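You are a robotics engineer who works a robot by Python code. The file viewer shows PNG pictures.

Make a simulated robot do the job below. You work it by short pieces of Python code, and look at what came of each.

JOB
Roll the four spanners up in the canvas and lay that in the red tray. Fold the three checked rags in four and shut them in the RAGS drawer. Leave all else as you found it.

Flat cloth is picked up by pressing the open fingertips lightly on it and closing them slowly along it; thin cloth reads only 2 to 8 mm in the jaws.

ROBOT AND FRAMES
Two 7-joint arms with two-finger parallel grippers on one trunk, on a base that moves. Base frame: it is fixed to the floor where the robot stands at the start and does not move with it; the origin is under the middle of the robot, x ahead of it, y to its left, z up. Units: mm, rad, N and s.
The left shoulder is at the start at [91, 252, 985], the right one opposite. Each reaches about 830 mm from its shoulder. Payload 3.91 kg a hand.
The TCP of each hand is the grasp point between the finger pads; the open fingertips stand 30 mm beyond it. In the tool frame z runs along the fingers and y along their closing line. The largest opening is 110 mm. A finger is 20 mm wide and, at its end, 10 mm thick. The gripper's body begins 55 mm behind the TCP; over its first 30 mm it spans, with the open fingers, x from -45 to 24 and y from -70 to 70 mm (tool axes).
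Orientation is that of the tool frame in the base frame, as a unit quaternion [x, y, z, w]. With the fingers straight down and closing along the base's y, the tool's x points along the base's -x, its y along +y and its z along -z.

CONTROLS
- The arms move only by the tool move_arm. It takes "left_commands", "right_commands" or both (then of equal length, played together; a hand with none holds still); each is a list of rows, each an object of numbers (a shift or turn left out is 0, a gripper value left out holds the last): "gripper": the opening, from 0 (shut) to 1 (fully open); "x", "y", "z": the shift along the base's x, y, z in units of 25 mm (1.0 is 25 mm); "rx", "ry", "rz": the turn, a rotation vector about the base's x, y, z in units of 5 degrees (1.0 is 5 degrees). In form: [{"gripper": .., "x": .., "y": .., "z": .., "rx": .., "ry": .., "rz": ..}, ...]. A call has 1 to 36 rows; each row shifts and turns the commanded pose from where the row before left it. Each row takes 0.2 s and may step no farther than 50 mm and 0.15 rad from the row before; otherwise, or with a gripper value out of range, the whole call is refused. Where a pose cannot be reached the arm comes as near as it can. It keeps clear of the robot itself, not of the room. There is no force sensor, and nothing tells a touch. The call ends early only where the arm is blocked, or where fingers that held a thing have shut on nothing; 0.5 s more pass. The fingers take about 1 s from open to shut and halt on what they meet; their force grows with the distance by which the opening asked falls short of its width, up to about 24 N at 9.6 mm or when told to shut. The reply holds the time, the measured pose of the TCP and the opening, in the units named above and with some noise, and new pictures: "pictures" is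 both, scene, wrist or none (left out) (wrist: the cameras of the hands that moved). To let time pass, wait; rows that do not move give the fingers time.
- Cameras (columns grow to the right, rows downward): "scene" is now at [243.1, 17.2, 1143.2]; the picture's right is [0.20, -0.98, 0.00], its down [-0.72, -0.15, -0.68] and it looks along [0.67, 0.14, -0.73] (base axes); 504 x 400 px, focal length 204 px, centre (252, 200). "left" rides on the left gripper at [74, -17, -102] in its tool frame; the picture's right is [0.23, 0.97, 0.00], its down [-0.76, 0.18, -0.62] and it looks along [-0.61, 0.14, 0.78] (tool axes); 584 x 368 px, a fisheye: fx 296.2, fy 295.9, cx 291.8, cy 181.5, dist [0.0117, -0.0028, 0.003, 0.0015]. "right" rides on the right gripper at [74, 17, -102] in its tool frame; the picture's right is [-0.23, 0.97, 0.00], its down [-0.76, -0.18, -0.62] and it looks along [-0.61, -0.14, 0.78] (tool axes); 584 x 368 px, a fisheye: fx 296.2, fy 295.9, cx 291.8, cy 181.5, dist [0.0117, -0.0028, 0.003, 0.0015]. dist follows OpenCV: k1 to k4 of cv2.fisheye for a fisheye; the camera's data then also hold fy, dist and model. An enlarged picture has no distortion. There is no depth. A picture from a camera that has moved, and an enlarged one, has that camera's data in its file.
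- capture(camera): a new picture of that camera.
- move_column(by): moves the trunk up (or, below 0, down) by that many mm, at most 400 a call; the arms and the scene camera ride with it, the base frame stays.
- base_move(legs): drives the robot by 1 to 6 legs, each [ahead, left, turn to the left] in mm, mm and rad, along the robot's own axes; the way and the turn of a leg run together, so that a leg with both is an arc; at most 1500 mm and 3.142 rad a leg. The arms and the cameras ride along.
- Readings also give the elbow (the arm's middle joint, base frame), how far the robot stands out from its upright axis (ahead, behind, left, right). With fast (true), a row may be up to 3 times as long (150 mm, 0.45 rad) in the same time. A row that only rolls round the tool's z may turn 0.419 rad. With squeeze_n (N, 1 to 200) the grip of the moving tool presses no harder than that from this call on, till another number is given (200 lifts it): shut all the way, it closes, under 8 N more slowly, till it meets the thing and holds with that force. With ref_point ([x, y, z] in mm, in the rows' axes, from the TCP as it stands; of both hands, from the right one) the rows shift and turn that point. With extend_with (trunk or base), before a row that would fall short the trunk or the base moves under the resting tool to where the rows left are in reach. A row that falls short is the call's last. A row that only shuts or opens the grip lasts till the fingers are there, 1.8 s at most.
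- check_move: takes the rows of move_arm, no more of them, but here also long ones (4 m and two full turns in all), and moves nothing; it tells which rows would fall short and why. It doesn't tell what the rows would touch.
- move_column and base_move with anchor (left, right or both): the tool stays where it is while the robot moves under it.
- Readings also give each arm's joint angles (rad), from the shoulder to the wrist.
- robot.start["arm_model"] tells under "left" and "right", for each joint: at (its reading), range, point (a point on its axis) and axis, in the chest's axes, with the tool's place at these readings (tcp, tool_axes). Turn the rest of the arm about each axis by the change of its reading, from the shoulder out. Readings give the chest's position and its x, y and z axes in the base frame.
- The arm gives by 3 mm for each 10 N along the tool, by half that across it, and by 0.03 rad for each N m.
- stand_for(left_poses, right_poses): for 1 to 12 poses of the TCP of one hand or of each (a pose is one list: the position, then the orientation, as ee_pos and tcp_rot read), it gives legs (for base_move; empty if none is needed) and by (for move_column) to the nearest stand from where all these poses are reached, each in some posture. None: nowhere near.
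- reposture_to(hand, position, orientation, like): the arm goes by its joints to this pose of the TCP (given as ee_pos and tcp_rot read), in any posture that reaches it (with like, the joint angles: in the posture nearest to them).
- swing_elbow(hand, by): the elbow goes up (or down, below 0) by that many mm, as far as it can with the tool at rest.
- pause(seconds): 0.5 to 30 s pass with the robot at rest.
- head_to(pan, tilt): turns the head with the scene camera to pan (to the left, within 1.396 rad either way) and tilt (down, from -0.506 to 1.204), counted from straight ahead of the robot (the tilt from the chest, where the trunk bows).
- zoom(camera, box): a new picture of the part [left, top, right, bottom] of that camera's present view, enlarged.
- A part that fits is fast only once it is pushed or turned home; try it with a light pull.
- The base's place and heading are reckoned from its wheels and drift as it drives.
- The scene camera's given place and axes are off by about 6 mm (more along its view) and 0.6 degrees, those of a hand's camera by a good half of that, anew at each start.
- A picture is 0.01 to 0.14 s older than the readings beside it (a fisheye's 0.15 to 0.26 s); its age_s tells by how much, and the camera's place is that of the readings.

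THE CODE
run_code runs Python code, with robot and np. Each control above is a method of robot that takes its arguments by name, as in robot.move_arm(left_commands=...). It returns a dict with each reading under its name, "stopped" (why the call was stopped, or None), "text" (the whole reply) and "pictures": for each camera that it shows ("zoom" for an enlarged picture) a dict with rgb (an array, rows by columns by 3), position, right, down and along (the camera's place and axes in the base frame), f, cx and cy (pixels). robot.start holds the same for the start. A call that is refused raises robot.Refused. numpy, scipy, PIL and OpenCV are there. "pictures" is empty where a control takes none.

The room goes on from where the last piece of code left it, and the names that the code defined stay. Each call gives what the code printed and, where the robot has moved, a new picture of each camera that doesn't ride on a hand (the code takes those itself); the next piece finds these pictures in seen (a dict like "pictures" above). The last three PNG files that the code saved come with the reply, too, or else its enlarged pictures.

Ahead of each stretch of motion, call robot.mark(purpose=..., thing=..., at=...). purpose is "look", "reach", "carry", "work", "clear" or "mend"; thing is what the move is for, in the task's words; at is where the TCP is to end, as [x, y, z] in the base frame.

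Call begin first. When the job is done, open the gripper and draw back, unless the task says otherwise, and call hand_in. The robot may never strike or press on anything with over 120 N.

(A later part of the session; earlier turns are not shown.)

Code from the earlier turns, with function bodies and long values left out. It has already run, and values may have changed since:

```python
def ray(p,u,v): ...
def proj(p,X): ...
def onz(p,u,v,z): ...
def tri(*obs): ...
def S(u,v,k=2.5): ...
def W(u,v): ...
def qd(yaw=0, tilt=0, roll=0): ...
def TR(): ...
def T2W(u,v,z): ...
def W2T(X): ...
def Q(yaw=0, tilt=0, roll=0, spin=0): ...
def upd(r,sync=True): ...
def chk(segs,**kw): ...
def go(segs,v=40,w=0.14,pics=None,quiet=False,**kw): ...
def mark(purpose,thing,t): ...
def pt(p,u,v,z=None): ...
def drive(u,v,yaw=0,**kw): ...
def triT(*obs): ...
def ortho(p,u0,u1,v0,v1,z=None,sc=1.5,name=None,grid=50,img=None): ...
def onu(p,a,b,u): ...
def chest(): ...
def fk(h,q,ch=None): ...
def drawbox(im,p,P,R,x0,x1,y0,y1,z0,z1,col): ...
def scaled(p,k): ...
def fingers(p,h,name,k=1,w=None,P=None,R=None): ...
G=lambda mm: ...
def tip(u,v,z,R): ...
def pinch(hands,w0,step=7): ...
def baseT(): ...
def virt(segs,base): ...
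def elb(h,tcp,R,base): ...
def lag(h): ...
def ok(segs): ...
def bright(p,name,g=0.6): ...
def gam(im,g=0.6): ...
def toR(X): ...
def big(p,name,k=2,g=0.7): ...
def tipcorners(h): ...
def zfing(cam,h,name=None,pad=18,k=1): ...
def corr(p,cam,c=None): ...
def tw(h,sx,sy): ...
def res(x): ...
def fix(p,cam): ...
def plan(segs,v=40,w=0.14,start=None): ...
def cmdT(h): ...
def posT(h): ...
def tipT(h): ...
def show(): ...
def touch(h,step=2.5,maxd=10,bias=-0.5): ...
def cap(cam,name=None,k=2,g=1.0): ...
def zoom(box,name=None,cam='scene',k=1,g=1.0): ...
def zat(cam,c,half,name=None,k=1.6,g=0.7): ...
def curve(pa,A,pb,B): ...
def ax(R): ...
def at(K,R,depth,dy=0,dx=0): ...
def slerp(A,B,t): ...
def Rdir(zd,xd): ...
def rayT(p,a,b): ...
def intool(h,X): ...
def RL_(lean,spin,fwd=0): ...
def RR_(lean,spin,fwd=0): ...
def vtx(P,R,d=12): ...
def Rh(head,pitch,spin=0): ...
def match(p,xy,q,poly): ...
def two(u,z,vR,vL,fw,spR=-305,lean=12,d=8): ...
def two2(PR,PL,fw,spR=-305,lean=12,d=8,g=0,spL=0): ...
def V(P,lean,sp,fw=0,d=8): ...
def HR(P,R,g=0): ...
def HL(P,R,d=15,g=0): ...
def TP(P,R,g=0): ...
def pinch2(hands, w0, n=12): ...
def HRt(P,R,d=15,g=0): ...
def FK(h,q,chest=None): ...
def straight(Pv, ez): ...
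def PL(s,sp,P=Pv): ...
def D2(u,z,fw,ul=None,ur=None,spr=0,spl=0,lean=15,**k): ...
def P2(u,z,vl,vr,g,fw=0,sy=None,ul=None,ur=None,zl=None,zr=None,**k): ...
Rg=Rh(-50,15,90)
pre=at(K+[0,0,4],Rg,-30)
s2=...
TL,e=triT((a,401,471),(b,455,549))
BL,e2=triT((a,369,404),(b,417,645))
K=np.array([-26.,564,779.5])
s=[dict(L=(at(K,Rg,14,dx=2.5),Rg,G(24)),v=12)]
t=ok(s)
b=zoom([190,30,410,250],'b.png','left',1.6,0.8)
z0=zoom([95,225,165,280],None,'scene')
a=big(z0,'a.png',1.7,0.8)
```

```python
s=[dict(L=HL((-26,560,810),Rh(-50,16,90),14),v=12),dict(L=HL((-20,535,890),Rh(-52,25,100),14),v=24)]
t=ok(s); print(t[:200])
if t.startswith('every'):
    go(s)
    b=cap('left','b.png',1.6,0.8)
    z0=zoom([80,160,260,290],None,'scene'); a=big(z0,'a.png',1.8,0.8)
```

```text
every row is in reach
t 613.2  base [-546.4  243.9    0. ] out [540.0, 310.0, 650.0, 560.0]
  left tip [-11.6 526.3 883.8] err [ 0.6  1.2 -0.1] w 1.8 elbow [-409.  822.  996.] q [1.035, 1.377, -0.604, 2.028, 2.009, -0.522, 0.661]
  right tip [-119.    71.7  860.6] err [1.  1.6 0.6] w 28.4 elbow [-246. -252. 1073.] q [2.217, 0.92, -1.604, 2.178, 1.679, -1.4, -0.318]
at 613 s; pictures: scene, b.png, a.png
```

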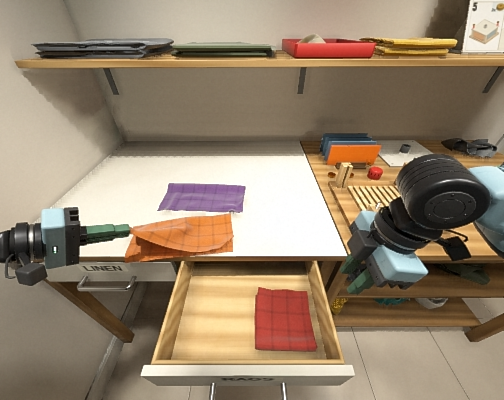

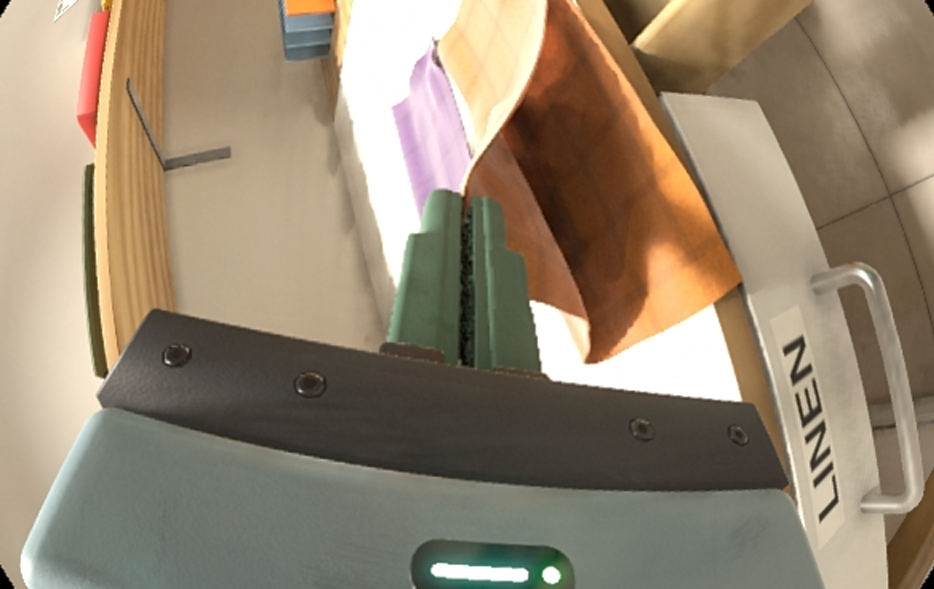

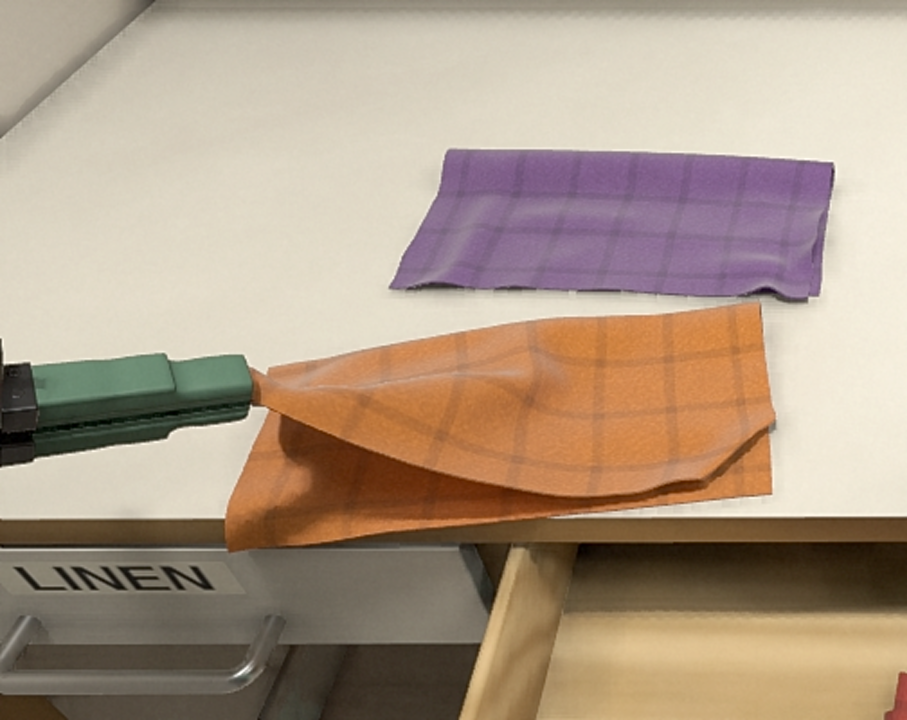

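```python
s=[dict(L=HL((5,460,1010),Rh(-60,42,120),14),R=TP((-70,90,900),RR_(25,-125,0),G(34))),
   dict(L=HL((20,390,1120),RL_(30,155,14),14),R=TP((-20,120,935),RR_(50,-60,0),G(34))),
   dict(L=HL((20,340,1190),RL_(22,180,12),14),R=TP((20,150,950),RR_(72,0,0),G(34)))]
t=ok(s); print(t[:400])
if t.startswith('every'):
    go(s,v=30,w=0.145)
    robot.pause(seconds=1.0)
    b=cap('left','b.png',1.6,0.8); c=cap('right','c.png',1.6,0.8)
    z0=zoom([130,40,320,260],None,'scene'); a=big(z0,'a.png',1.9,0.8)
```

```text
every row is in reach
t 618.6  base [-546.4  243.9    0. ] out [620.0, 310.0, 430.0, 560.0]
  left tip [  23.3  334.9 1177.4] err [0.5 0.2 0.1] w 1.8 elbow [-173.  597. 1178.] q [2.48, 0.38, -1.066, 1.234, 1.752, -1.824, -0.599]
  right tip [ 21.7 151.5 951.3] err [1.6 1.5 1.3] w 34.4 elbow [-235. -236. 1005.] q [1.888, 0.848, -1.33, 1.578, 2.538, -0.93, 1.89]
at 622 s; pictures: scene, b.png, c.png, a.png
```

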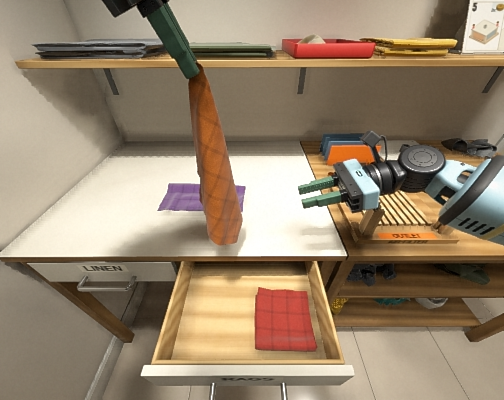

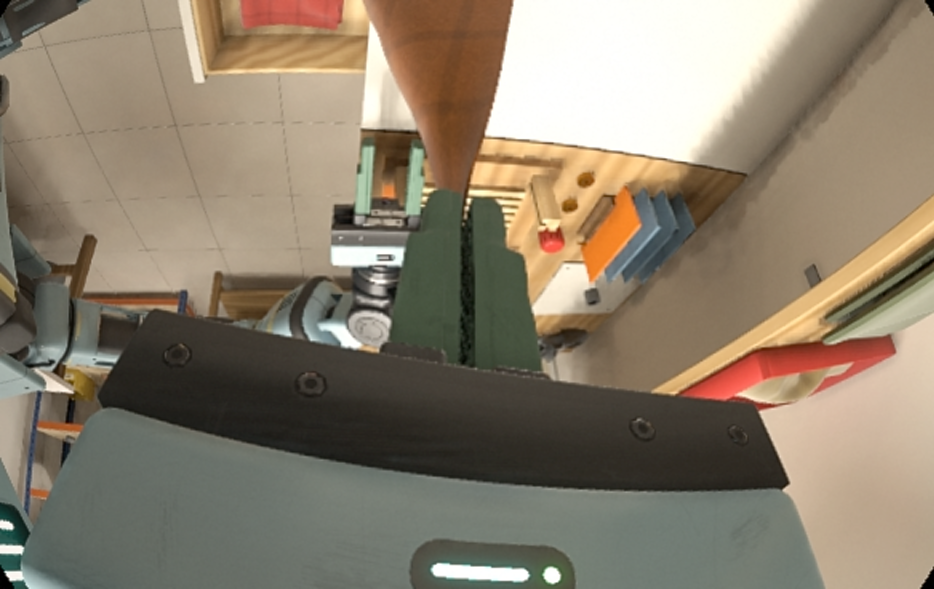

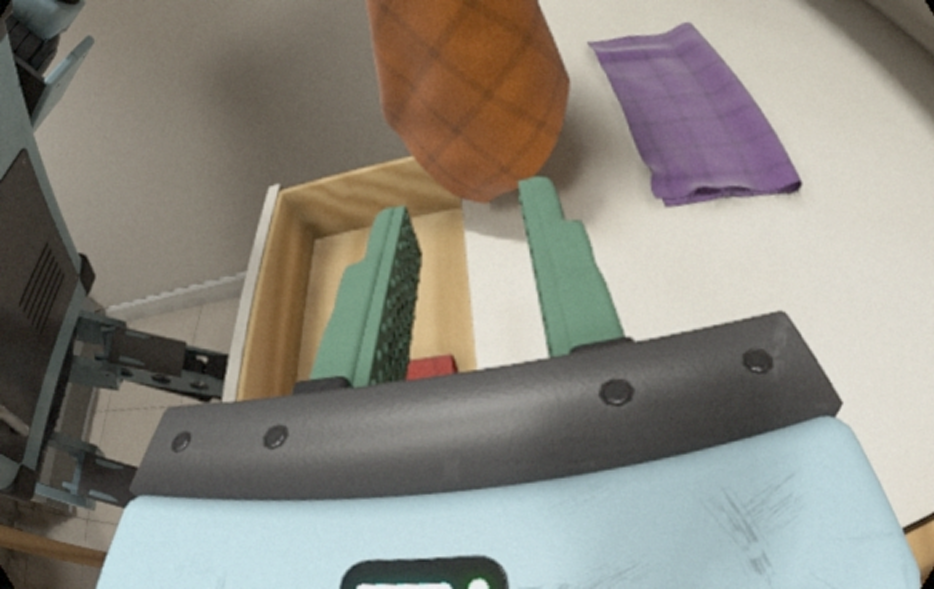

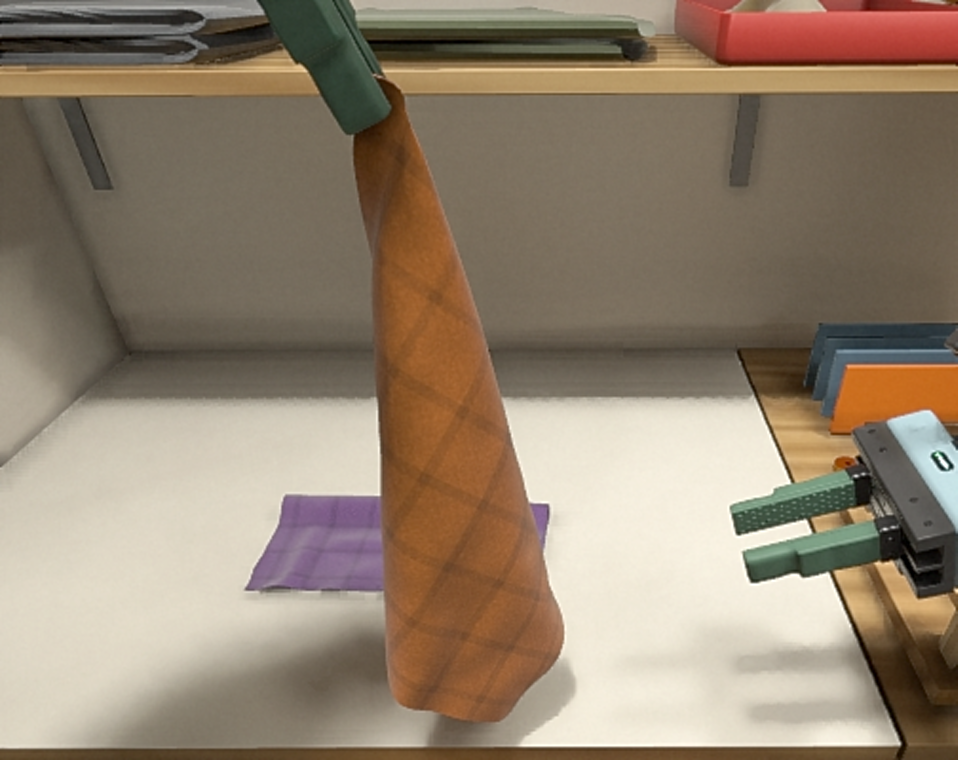

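```python
z0=zoom([170,140,280,260],None,'scene'); a=big(z0,'a.png',1.9,0.7)
b=zoom([200,0,360,140],'b.png','left',1.4,0.7)
c=zoom([200,0,400,150],'c.png','right',1.4,0.7)
```

```text
at 626 s; pictures: a.png, b.png, c.png
```

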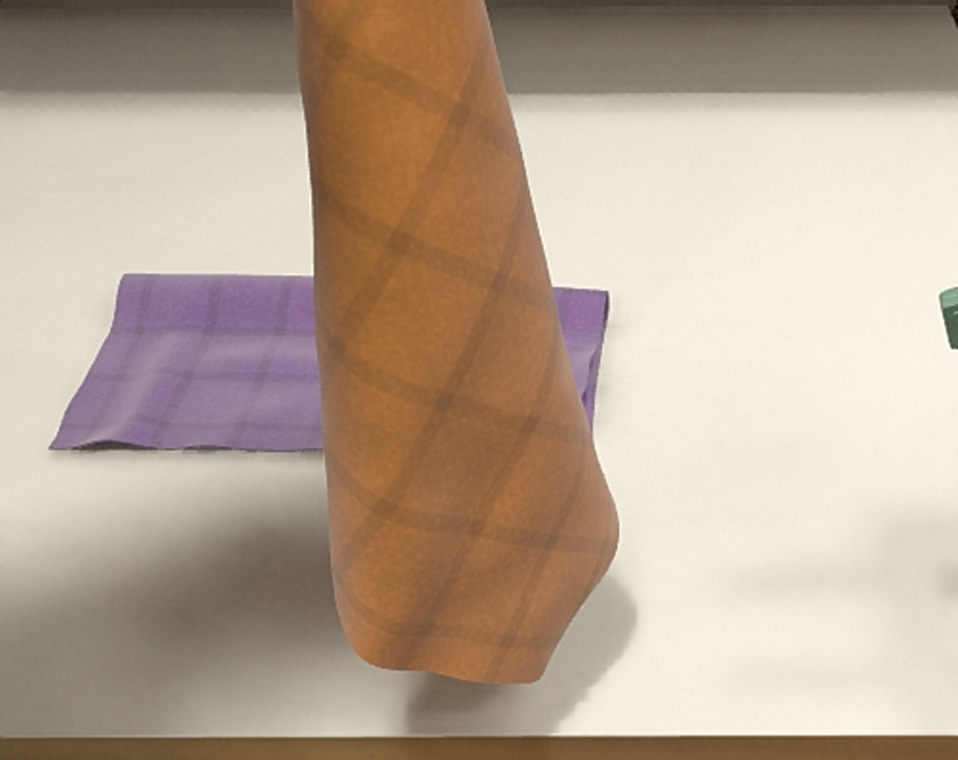

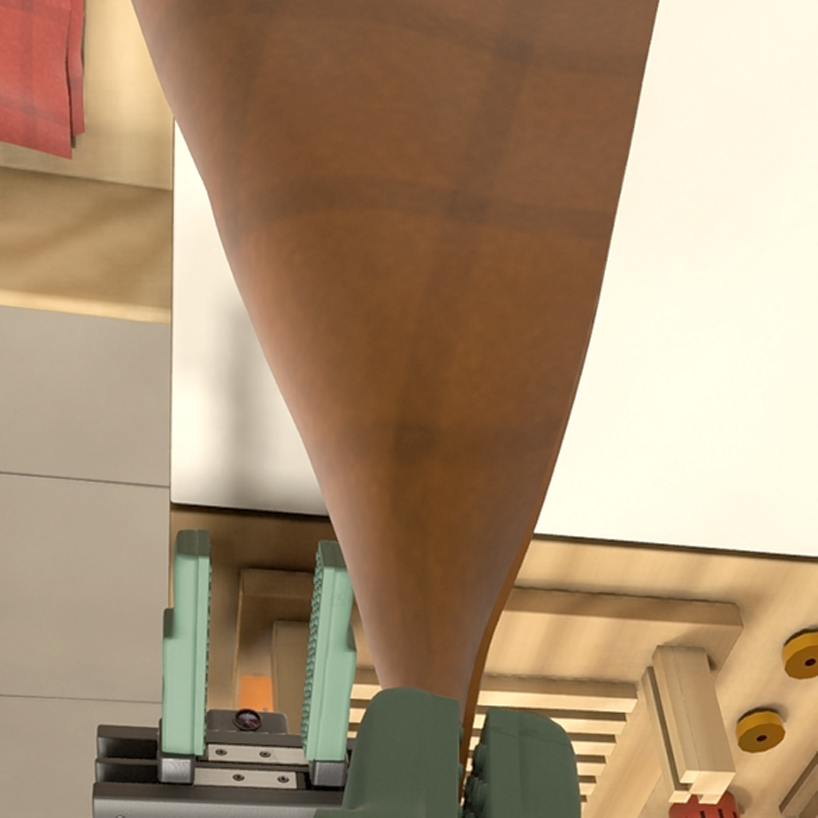

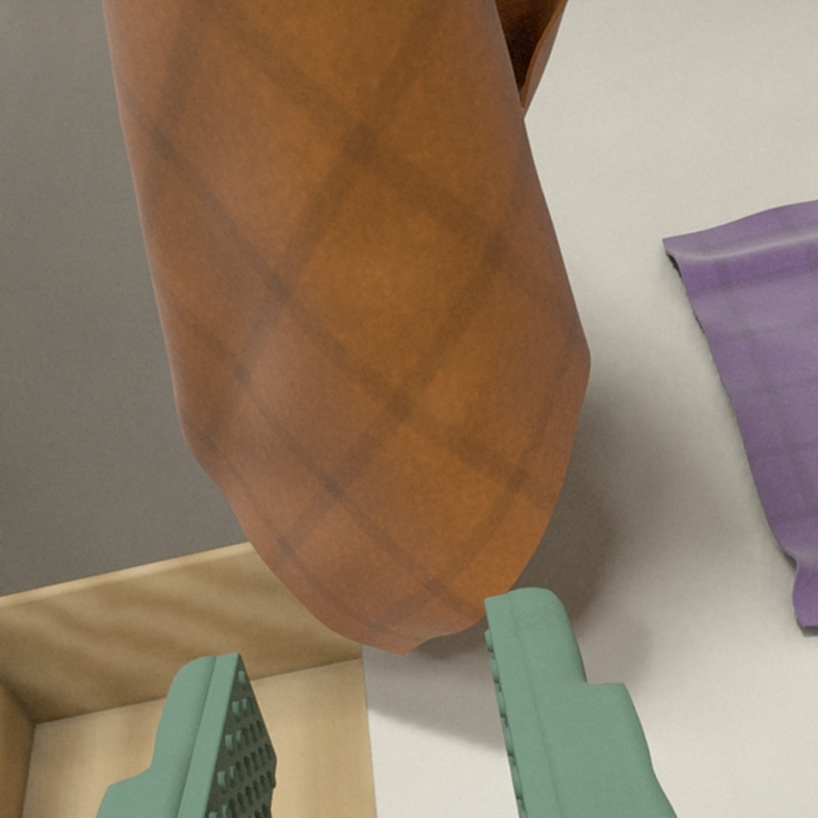

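```python
P=(20,340,1190)
s=[dict(L=HL(P,RL_(22,sp,12),14)) for sp in (235,295)]
t=ok(s); print(t[:300])
if t.startswith('every'):
    mark('work','orange rag: turn its side corners to the right hand',vtx(P,RL_(22,295,12),14))
    go(s,w=0.13)
    robot.pause(seconds=1.5)
    c=zoom([190,0,400,160],'c.png','right',1.5,0.7)
    z0=zoom([130,40,320,260],None,'scene'); a=big(z0,'a.png',1.9,0.7)
```

```text
every row is in reach
t 630.4  base [-546.4  243.9    0. ] out [640.0, 310.0, 430.0, 560.0]
  left tip [  23.7  335.  1177.2] err [ 1.   0.2 -0.1] w 1.8 elbow [-171.  594. 1174.] q [2.464, 0.367, -1.031, 1.223, 1.728, -1.852, -2.606]
  right tip [ 21.4 151.6 950.3] err [1.3 1.6 0.3] w 34.4 elbow [-236. -236. 1004.] q [1.888, 0.848, -1.33, 1.58, 2.536, -0.93, 1.887]
at 634 s; pictures: scene, c.png, a.png
```

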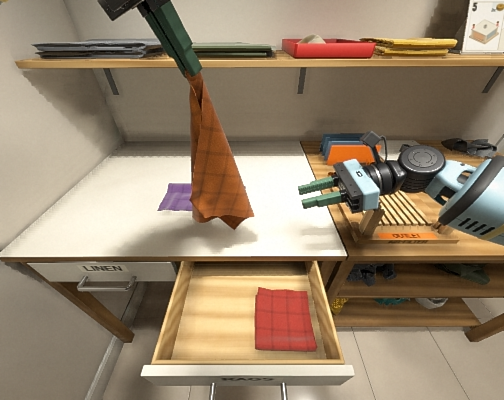

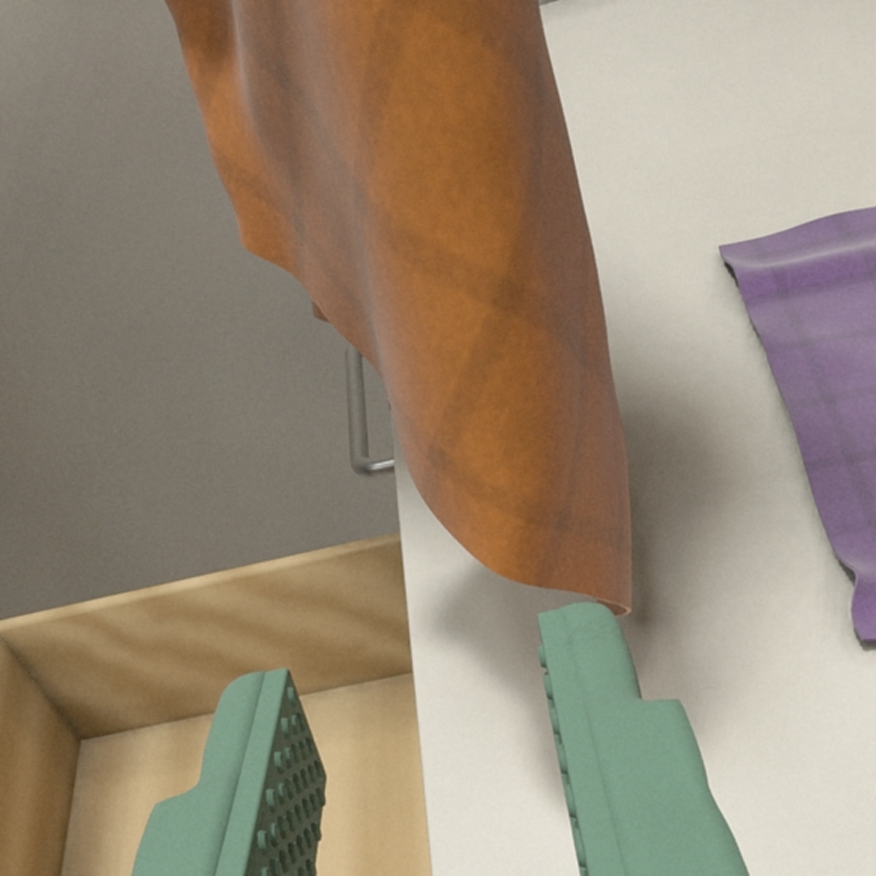

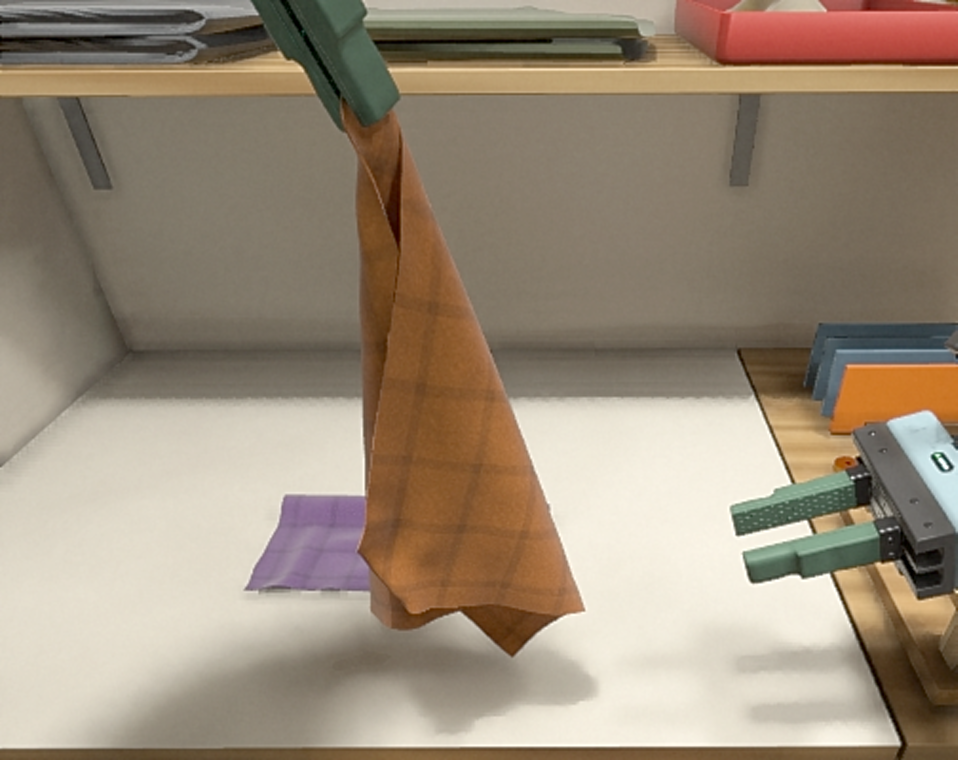

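```python
s=[dict(L=HL(P,RL_(22,sp,12),14)) for sp in (235,175,125)]
t=ok(s); print(t[:300])
if t.startswith('every'):
    go(s,w=0.14)
    robot.pause(seconds=1.5)
    c=zoom([190,0,400,160],'c.png','right',1.5,0.7)
    z0=zoom([130,40,320,260],None,'scene'); a=big(z0,'a.png',1.9,0.7)
```

```text
every row is in reach
t 640.1  base [-546.4  243.9    0. ] out [620.0, 310.0, 440.0, 560.0]
  left tip [  23.8  335.  1177. ] err [ 1.   0.2 -0.3] w 1.8 elbow [-191.  609. 1207.] q [2.609, 0.424, -1.306, 1.227, 1.929, -1.698, 0.325]
  right tip [ 21.4 151.6 950.2] err [1.3 1.6 0.2] w 34.4 elbow [-236. -236. 1004.] q [1.89, 0.85, -1.33, 1.58, 2.536, -0.93, 1.888]
at 642 s; pictures: scene, c.png, a.png
```

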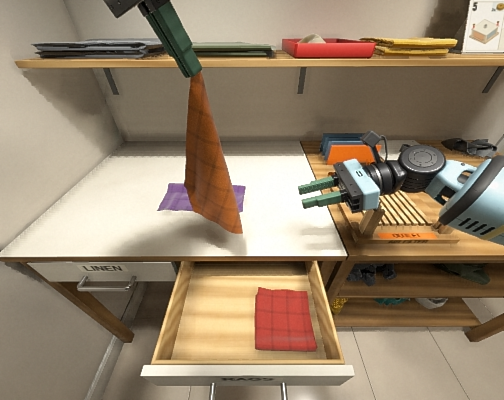

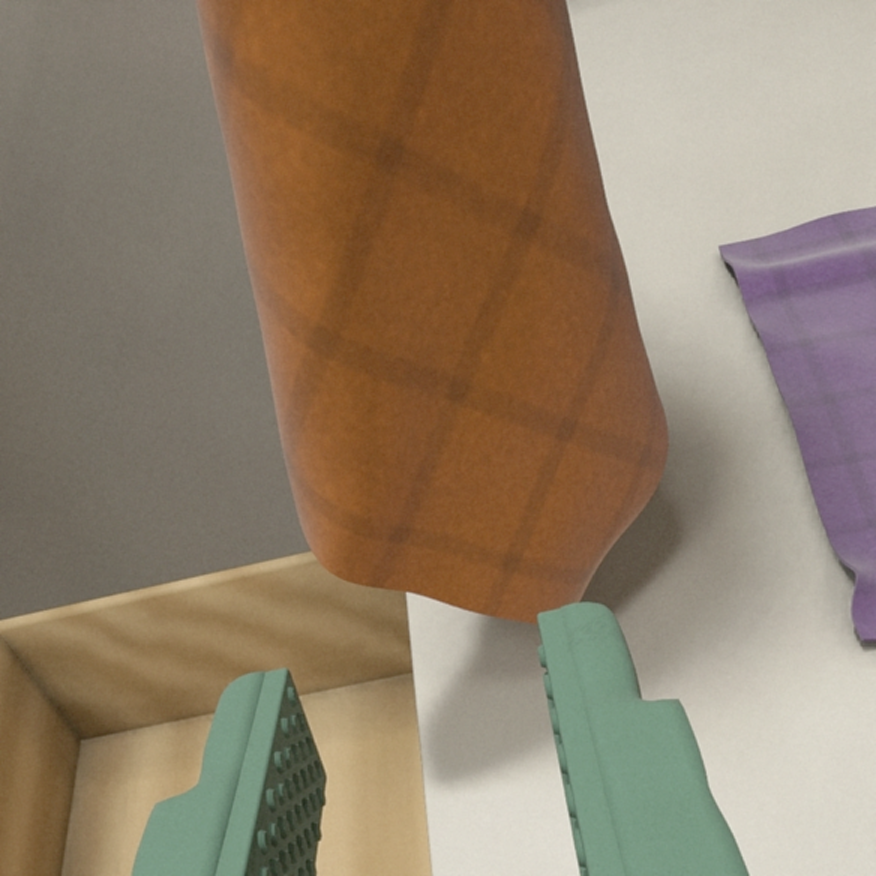

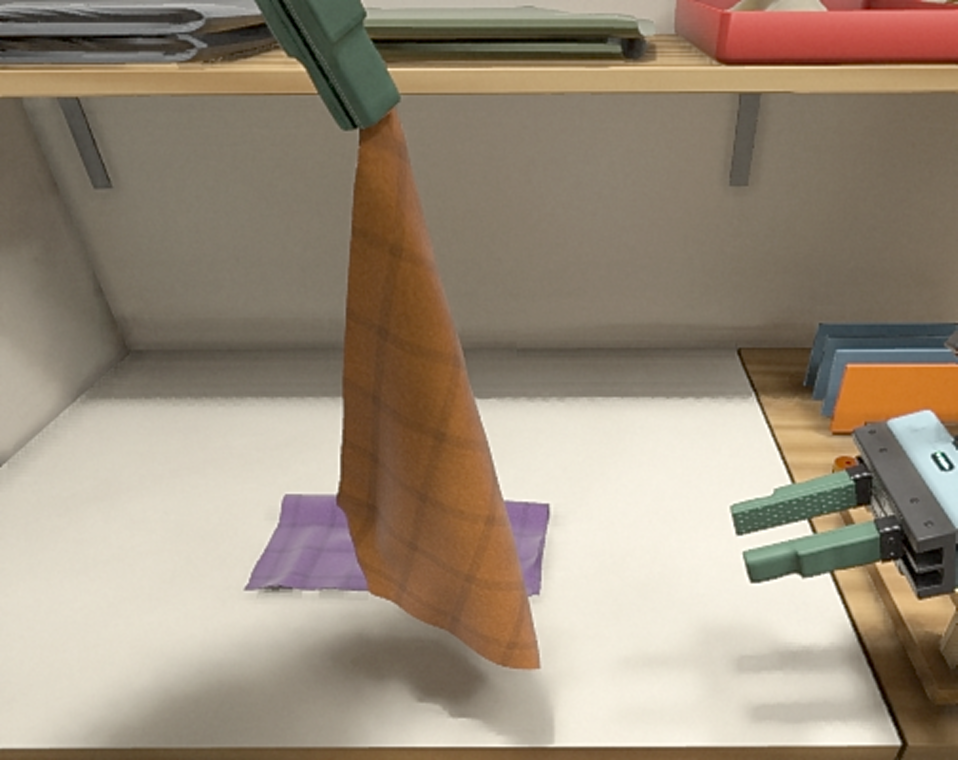

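```python
for i in range(2):
    robot.pause(seconds=0.7)
    z0=zoom([150,120,300,260],None,'scene'); a=big(z0,'a%d.png'%i,1.5,0.7)
b=zoom([200,0,400,160],'b.png','left',1.3,0.7)
```

```text
at 643 s; pictures: scene, a0.png, a1.png, b.png
```

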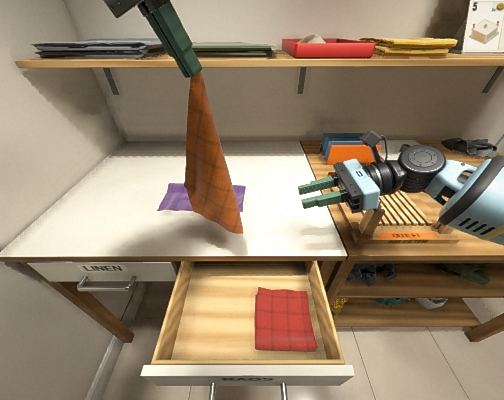

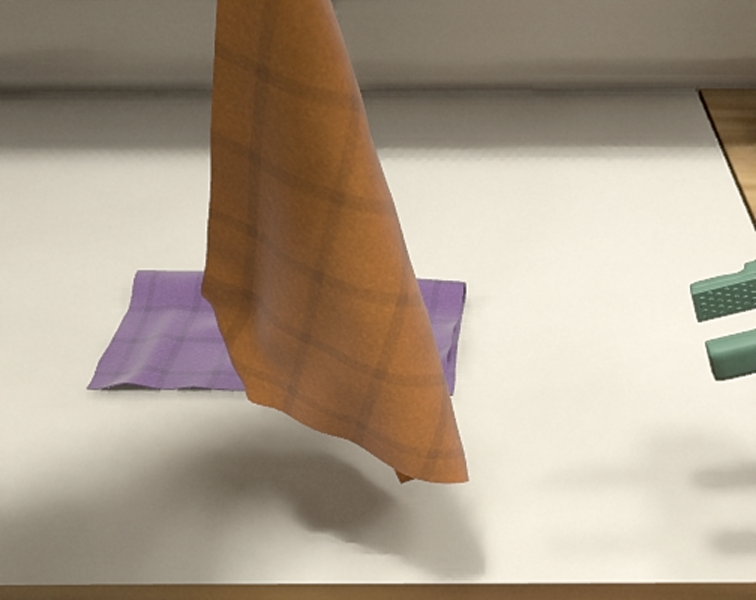

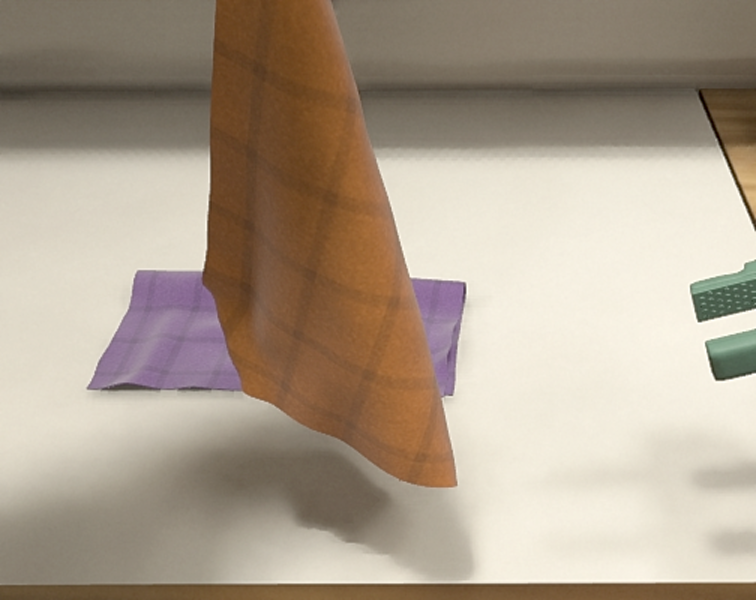

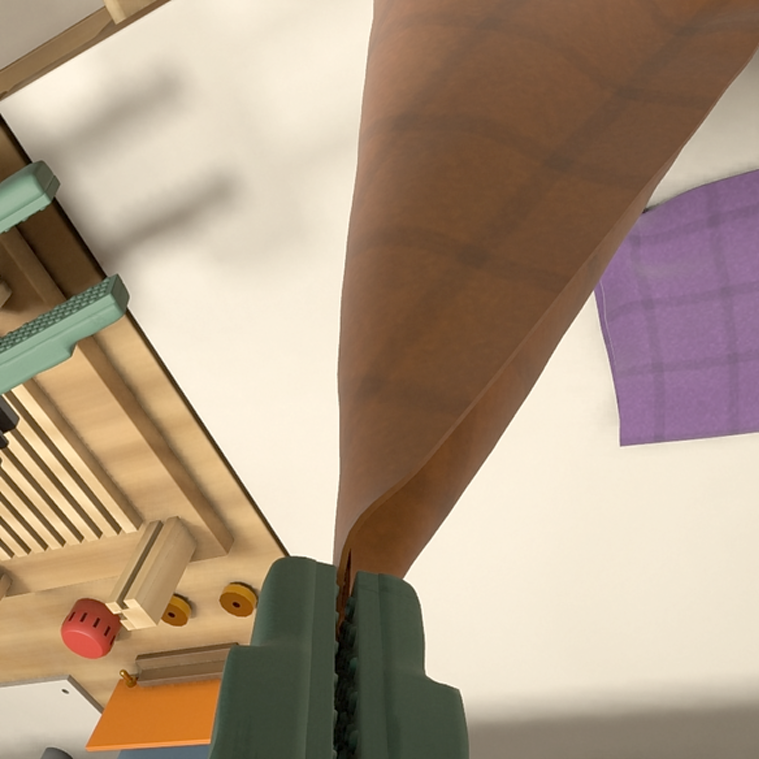

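```python
s=[dict(L=HL(P,RL_(22,sp,12),14)) for sp in (170,215)]
t=ok(s); print(t[:300])
if t.startswith('every'):
    go(s,w=0.11)
    robot.pause(seconds=1.5)
    c=zoom([230,0,400,130],'c.png','right',1.5,0.7)
    z0=zoom([150,120,300,260],None,'scene'); a=big(z0,'a.png',1.9,0.7)
```

```text
every row is in reach
t 646.9  base [-546.4  243.9    0. ] out [620.0, 310.0, 440.0, 560.0]
  left tip [  24.   335.5 1177.8] err [1.2 0.8 0.4] w 1.8 elbow [-183.  605. 1193.] q [2.548, 0.408, -1.189, 1.232, 1.845, -1.756, -1.225]
  right tip [ 21.4 151.6 950.3] err [1.3 1.6 0.3] w 34.4 elbow [-236. -236. 1004.] q [1.89, 0.85, -1.33, 1.58, 2.536, -0.93, 1.888]
at 649 s; pictures: scene, c.png, a.png
```

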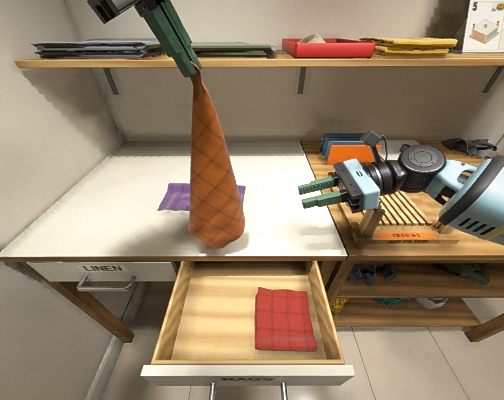

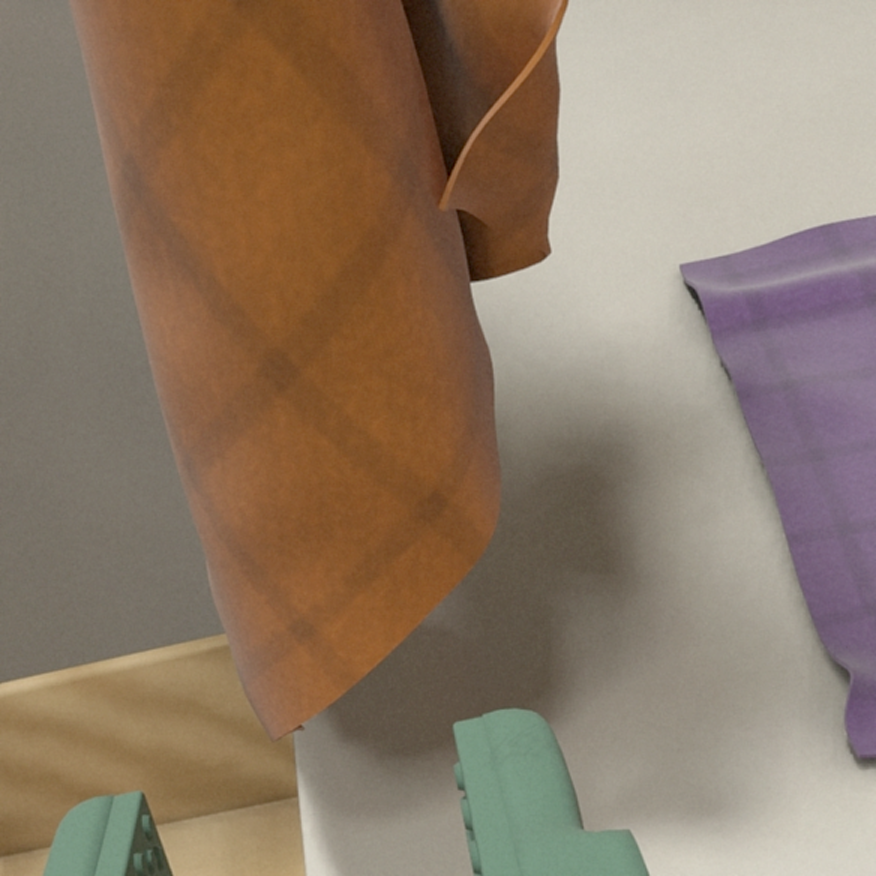

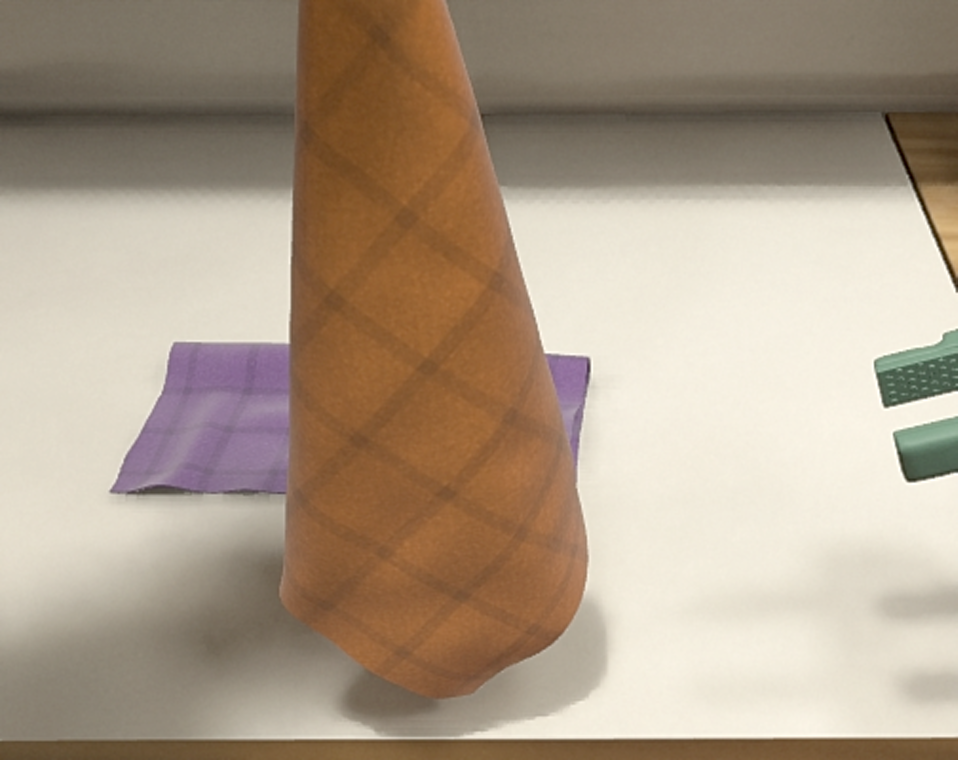

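```python
c=zoom([250,0,380,90],'c.png','right',1.5,0.7)
b=cap('left','b.png',1.6,0.7)
def ray(p,x,y):
    X1=np.array(pt(p,x,y,900.)); C=W2T(p['position']); d=X1-C; return C,d/np.linalg.norm(d)
```

```text
at 649 s; pictures: c.png, b.png
```

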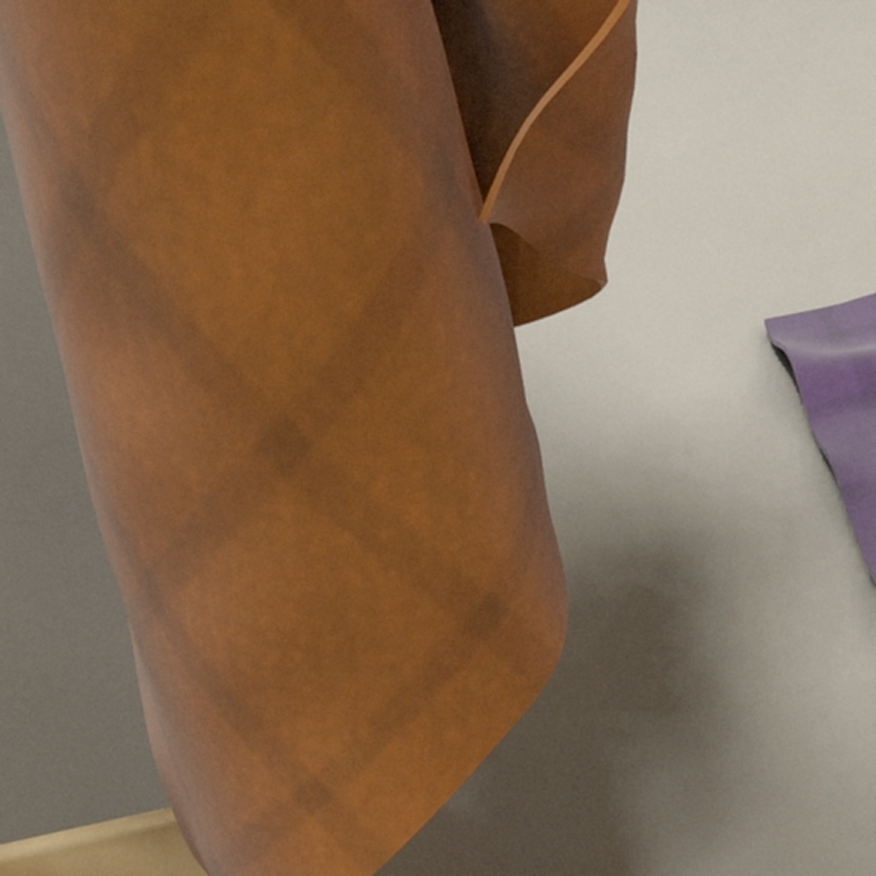

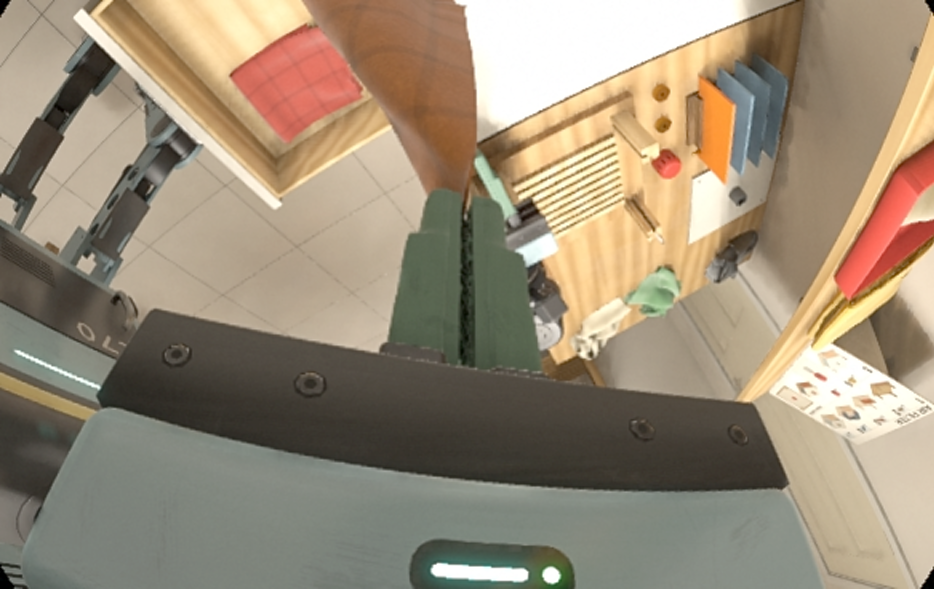

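```python
Vx=np.array([21,340,1190.])
for name,xy,L in [('tip',(482,220),(255,262,268)),('crease low',(607,282),(268,272)),('edge',(545,100),(240,245)),('edge2',(628,0),(225,232))]:
    C,d=ray(c,*xy)
    for l in L:
        bq=d@(C-Vx); cq=(C-Vx)@(C-Vx)-l*l; disc=bq*bq-cq
        if disc>0: print(name,l,[(C+d*(-bq+s*np.sqrt(disc))).round() for s in (-1,1)])
        else: print(name,l,'miss',np.sqrt(l*l-disc).round(1),(C-d*bq).round())
print(C)
```

```text
Traceback (most recent call last):
  File "code11", line 69, in pt
    def pt(p,u,v,z=None): return W2T(onz(p,u,v,ZT if z is None else z)).round(1)
                                     ~~~^^^^^^^^^^^^^^^^^^^^^^^^^^^^^^
  File "code5", line 29, in onz
    o,d=ray(p,u,v); return o+d*(z-o[2])/d[2]
        ~~~^^^^^^^
  File "code251", line 4, in ray
    X1=np.array(pt(p,x,y,900.)); C=W2T(p['position']); d=X1-C; return C,d/np.linalg.norm(d)
                ~~^^^^^^^^^^^^
  File "code11", line 69, in pt
    def pt(p,u,v,z=None): return W2T(onz(p,u,v,ZT if z is None else z)).round(1)
                                     ~~~^^^^^^^^^^^^^^^^^^^^^^^^^^^^^^
RecursionError: maximum recursion depth exceeded
at 649 s; pictures: none, as the robot has not moved
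```

```python
import linecache
src=''.join(linecache.getlines('code5'))
i0=src.index('def '+'ray('); i1=src.index('def proj(')
exec(src[i0:i1])
def rayT(p,x,y):
    o,d=ray(p,x,y); C=W2T(o); return C,W2T(o+d*100)/100-C/100
Vx=np.array([21,340,1190.])
for name,xy,L in [('tip',(482,220),(255,262,268)),('crease low',(607,282),(268,272)),('edge',(545,100),(240,245)),('edge2',(628,0),(225,232))]:
    C,d=rayT(c,*xy)
    for l in L:
        bq=d@(C-Vx); cq=(C-Vx)@(C-Vx)-l*l; disc=bq*bq-cq
        if disc>0: print(name,l,[(C+d*(-bq+s*np.sqrt(disc))).round() for s in (-1,1)])
        else: print(name,l,'miss',np.sqrt(l*l-disc).round(1),(C-d*bq).round())
print(C)
```

```text
tip 255 [array([  47.,  160., 1011.]), array([ 61., 315., 939.])]
tip 262 [array([  45.,  143., 1019.]), array([ 62., 332., 931.])]
tip 268 [array([  44.,  130., 1025.]), array([ 63., 345., 925.])]
crease low 268 [array([  51.,  137., 1018.]), array([ 77., 309., 930.])]
crease low 272 [array([  49.,  127., 1023.]), array([ 78., 318., 925.])]
edge 240 [array([  56.,  194., 1002.]), array([ 69., 301., 958.])]
edge 245 [array([  53.,  178., 1009.]), array([ 71., 318., 951.])]
edge2 225 miss 228.6 [ 72. 253. 985.]
edge2 232 [array([ 66., 216., 999.]), array([ 78., 290., 971.])]
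[  37.37596429   49.99033454 1062.35196738]
at 649 s; pictures: none, as the robot has not moved
```

```python
c1=c
R=RR_(74,0,0)
s=[dict(R=TP((72,255,958),R,G(34)))]
t=ok(s); print(t[:300])
if t.startswith('every'):
    mark('reach','orange rag: tip of the bent corner',at((62,325,935),R,15))
    go(s,v=30)
    c=zoom([210,0,370,160],'c.png','right',1.6,0.7)
    z0=zoom([180,140,300,260],None,'scene'); a=big(z0,'a.png',1.7,0.7)
```

```text
every row is in reach
t 650.6  base [-546.4  243.9    0. ] out [670.0, 310.0, 440.0, 470.0]
  left tip [  23.9  335.5 1177.7] err [1.2 0.8 0.4] w 1.8 elbow [-182.  605. 1192.] q [2.548, 0.408, -1.189, 1.229, 1.845, -1.758, -1.232]
  right tip [ 72.7 257.2 958.5] err [0.7 2.2 0.4] w 34.4 elbow [-174. -144.  990.] q [1.89, 0.513, -1.272, 1.312, 2.431, -0.901, 1.957]
at 651 s; pictures: scene, c.png, a.png
```

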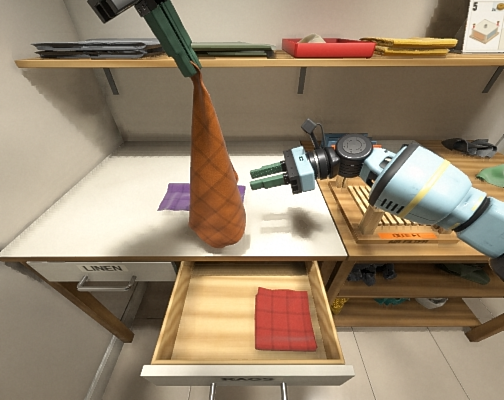

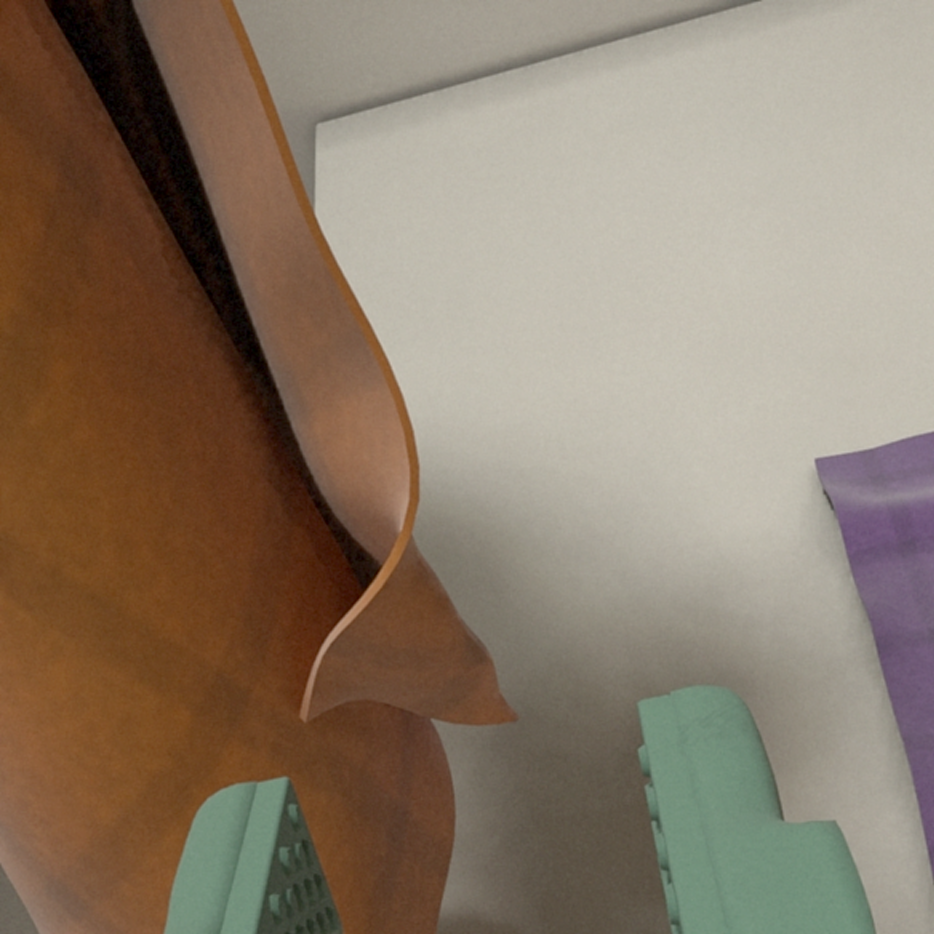

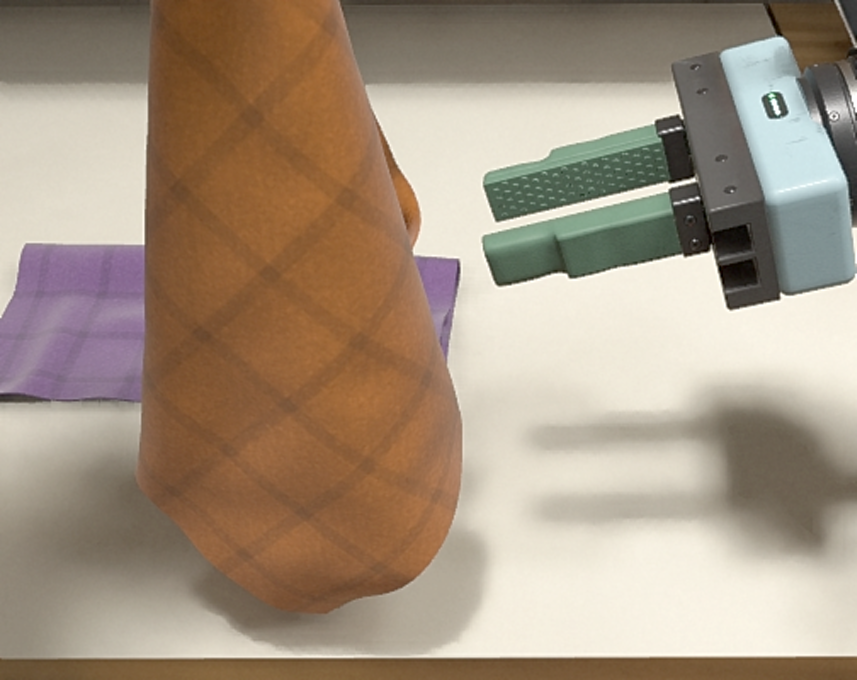

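```python
print('tip',triT((c1,482,220),(c,304,720)))
print('crease low',triT((c1,607,282),(c,517,718)))
poly=[(304,720),(320,655),(370,590),(408,530),(416,470),(395,380),(320,235),(225,0)]
for xy in [(414,245),(421,220),(412,185),(395,155),(378,115)]:
    print(xy,match(a,xy,c,poly))
C,d=rayT(c,304,720)
for l in (250,256,262):
    bq=d@(C-Vx); cq=(C-Vx)@(C-Vx)-l*l; print(l,(C+d*(-bq+np.sqrt(bq*bq-cq))).round())
```

```text
tip (array([ 55.4, 276.3, 959.5]), [2.5, 2.5])
crease low (array([ 75.1, 299.2, 934.8]), [0.3, 0.3])
(414, 245) (np.float64(0.0), array([ 56.4, 286.2, 962.7]), array([322., 652.]))
(421, 220) (np.float64(0.1), array([ 62.8, 283.4, 969.9]), array([358., 606.]))
(412, 185) (np.float64(0.0), array([ 72. , 286.9, 980.2]), array([414., 485.]))
(395, 155) (np.float64(0.0), array([ 71.3, 292.8, 994.3]), array([369., 329.]))
(378, 115) (np.float64(0.2), array([  67.9,  297.5, 1013.1]), array([272., 118.]))
250 [ 48. 296. 945.]
256 [ 46. 305. 938.]
262 [ 43. 314. 930.]
at 651 s; pictures: none, as the robot has not moved
```

```python
R=RR_(74,0,0); Ke=np.array([70.,290,990])
s=[dict(R=(at(Ke,R,-14),R,G(20)),v=16),dict(R=(at(Ke,R,14),R,G(20)),v=10)]
t=ok(s); print(t[:300])
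if t.startswith('every'):
    go(s[:1])
    c=zoom([210,0,370,160],'c.png','right',1.6,0.7)
    z0=zoom([200,140,280,210],None,'scene'); a=big(z0,'a.png',1.7,0.7)
```

```text
every row is in reach
t 651.6  base [-546.4  243.9    0. ] out [670.0, 310.0, 440.0, 460.0]
  left tip [  23.9  335.8 1177.4] err [1.1 1.1 0.1] w 1.8 elbow [-182.  605. 1192.] q [2.546, 0.408, -1.189, 1.229, 1.845, -1.758, -1.232]
  right tip [ 71.3 278.5 994.1] err [1.3 1.9 0.3] w 20.2 elbow [-165. -134. 1014.] q [1.976, 0.48, -1.306, 1.314, 2.445, -0.873, 2.026]
at 652 s; pictures: scene, c.png, a.png
```

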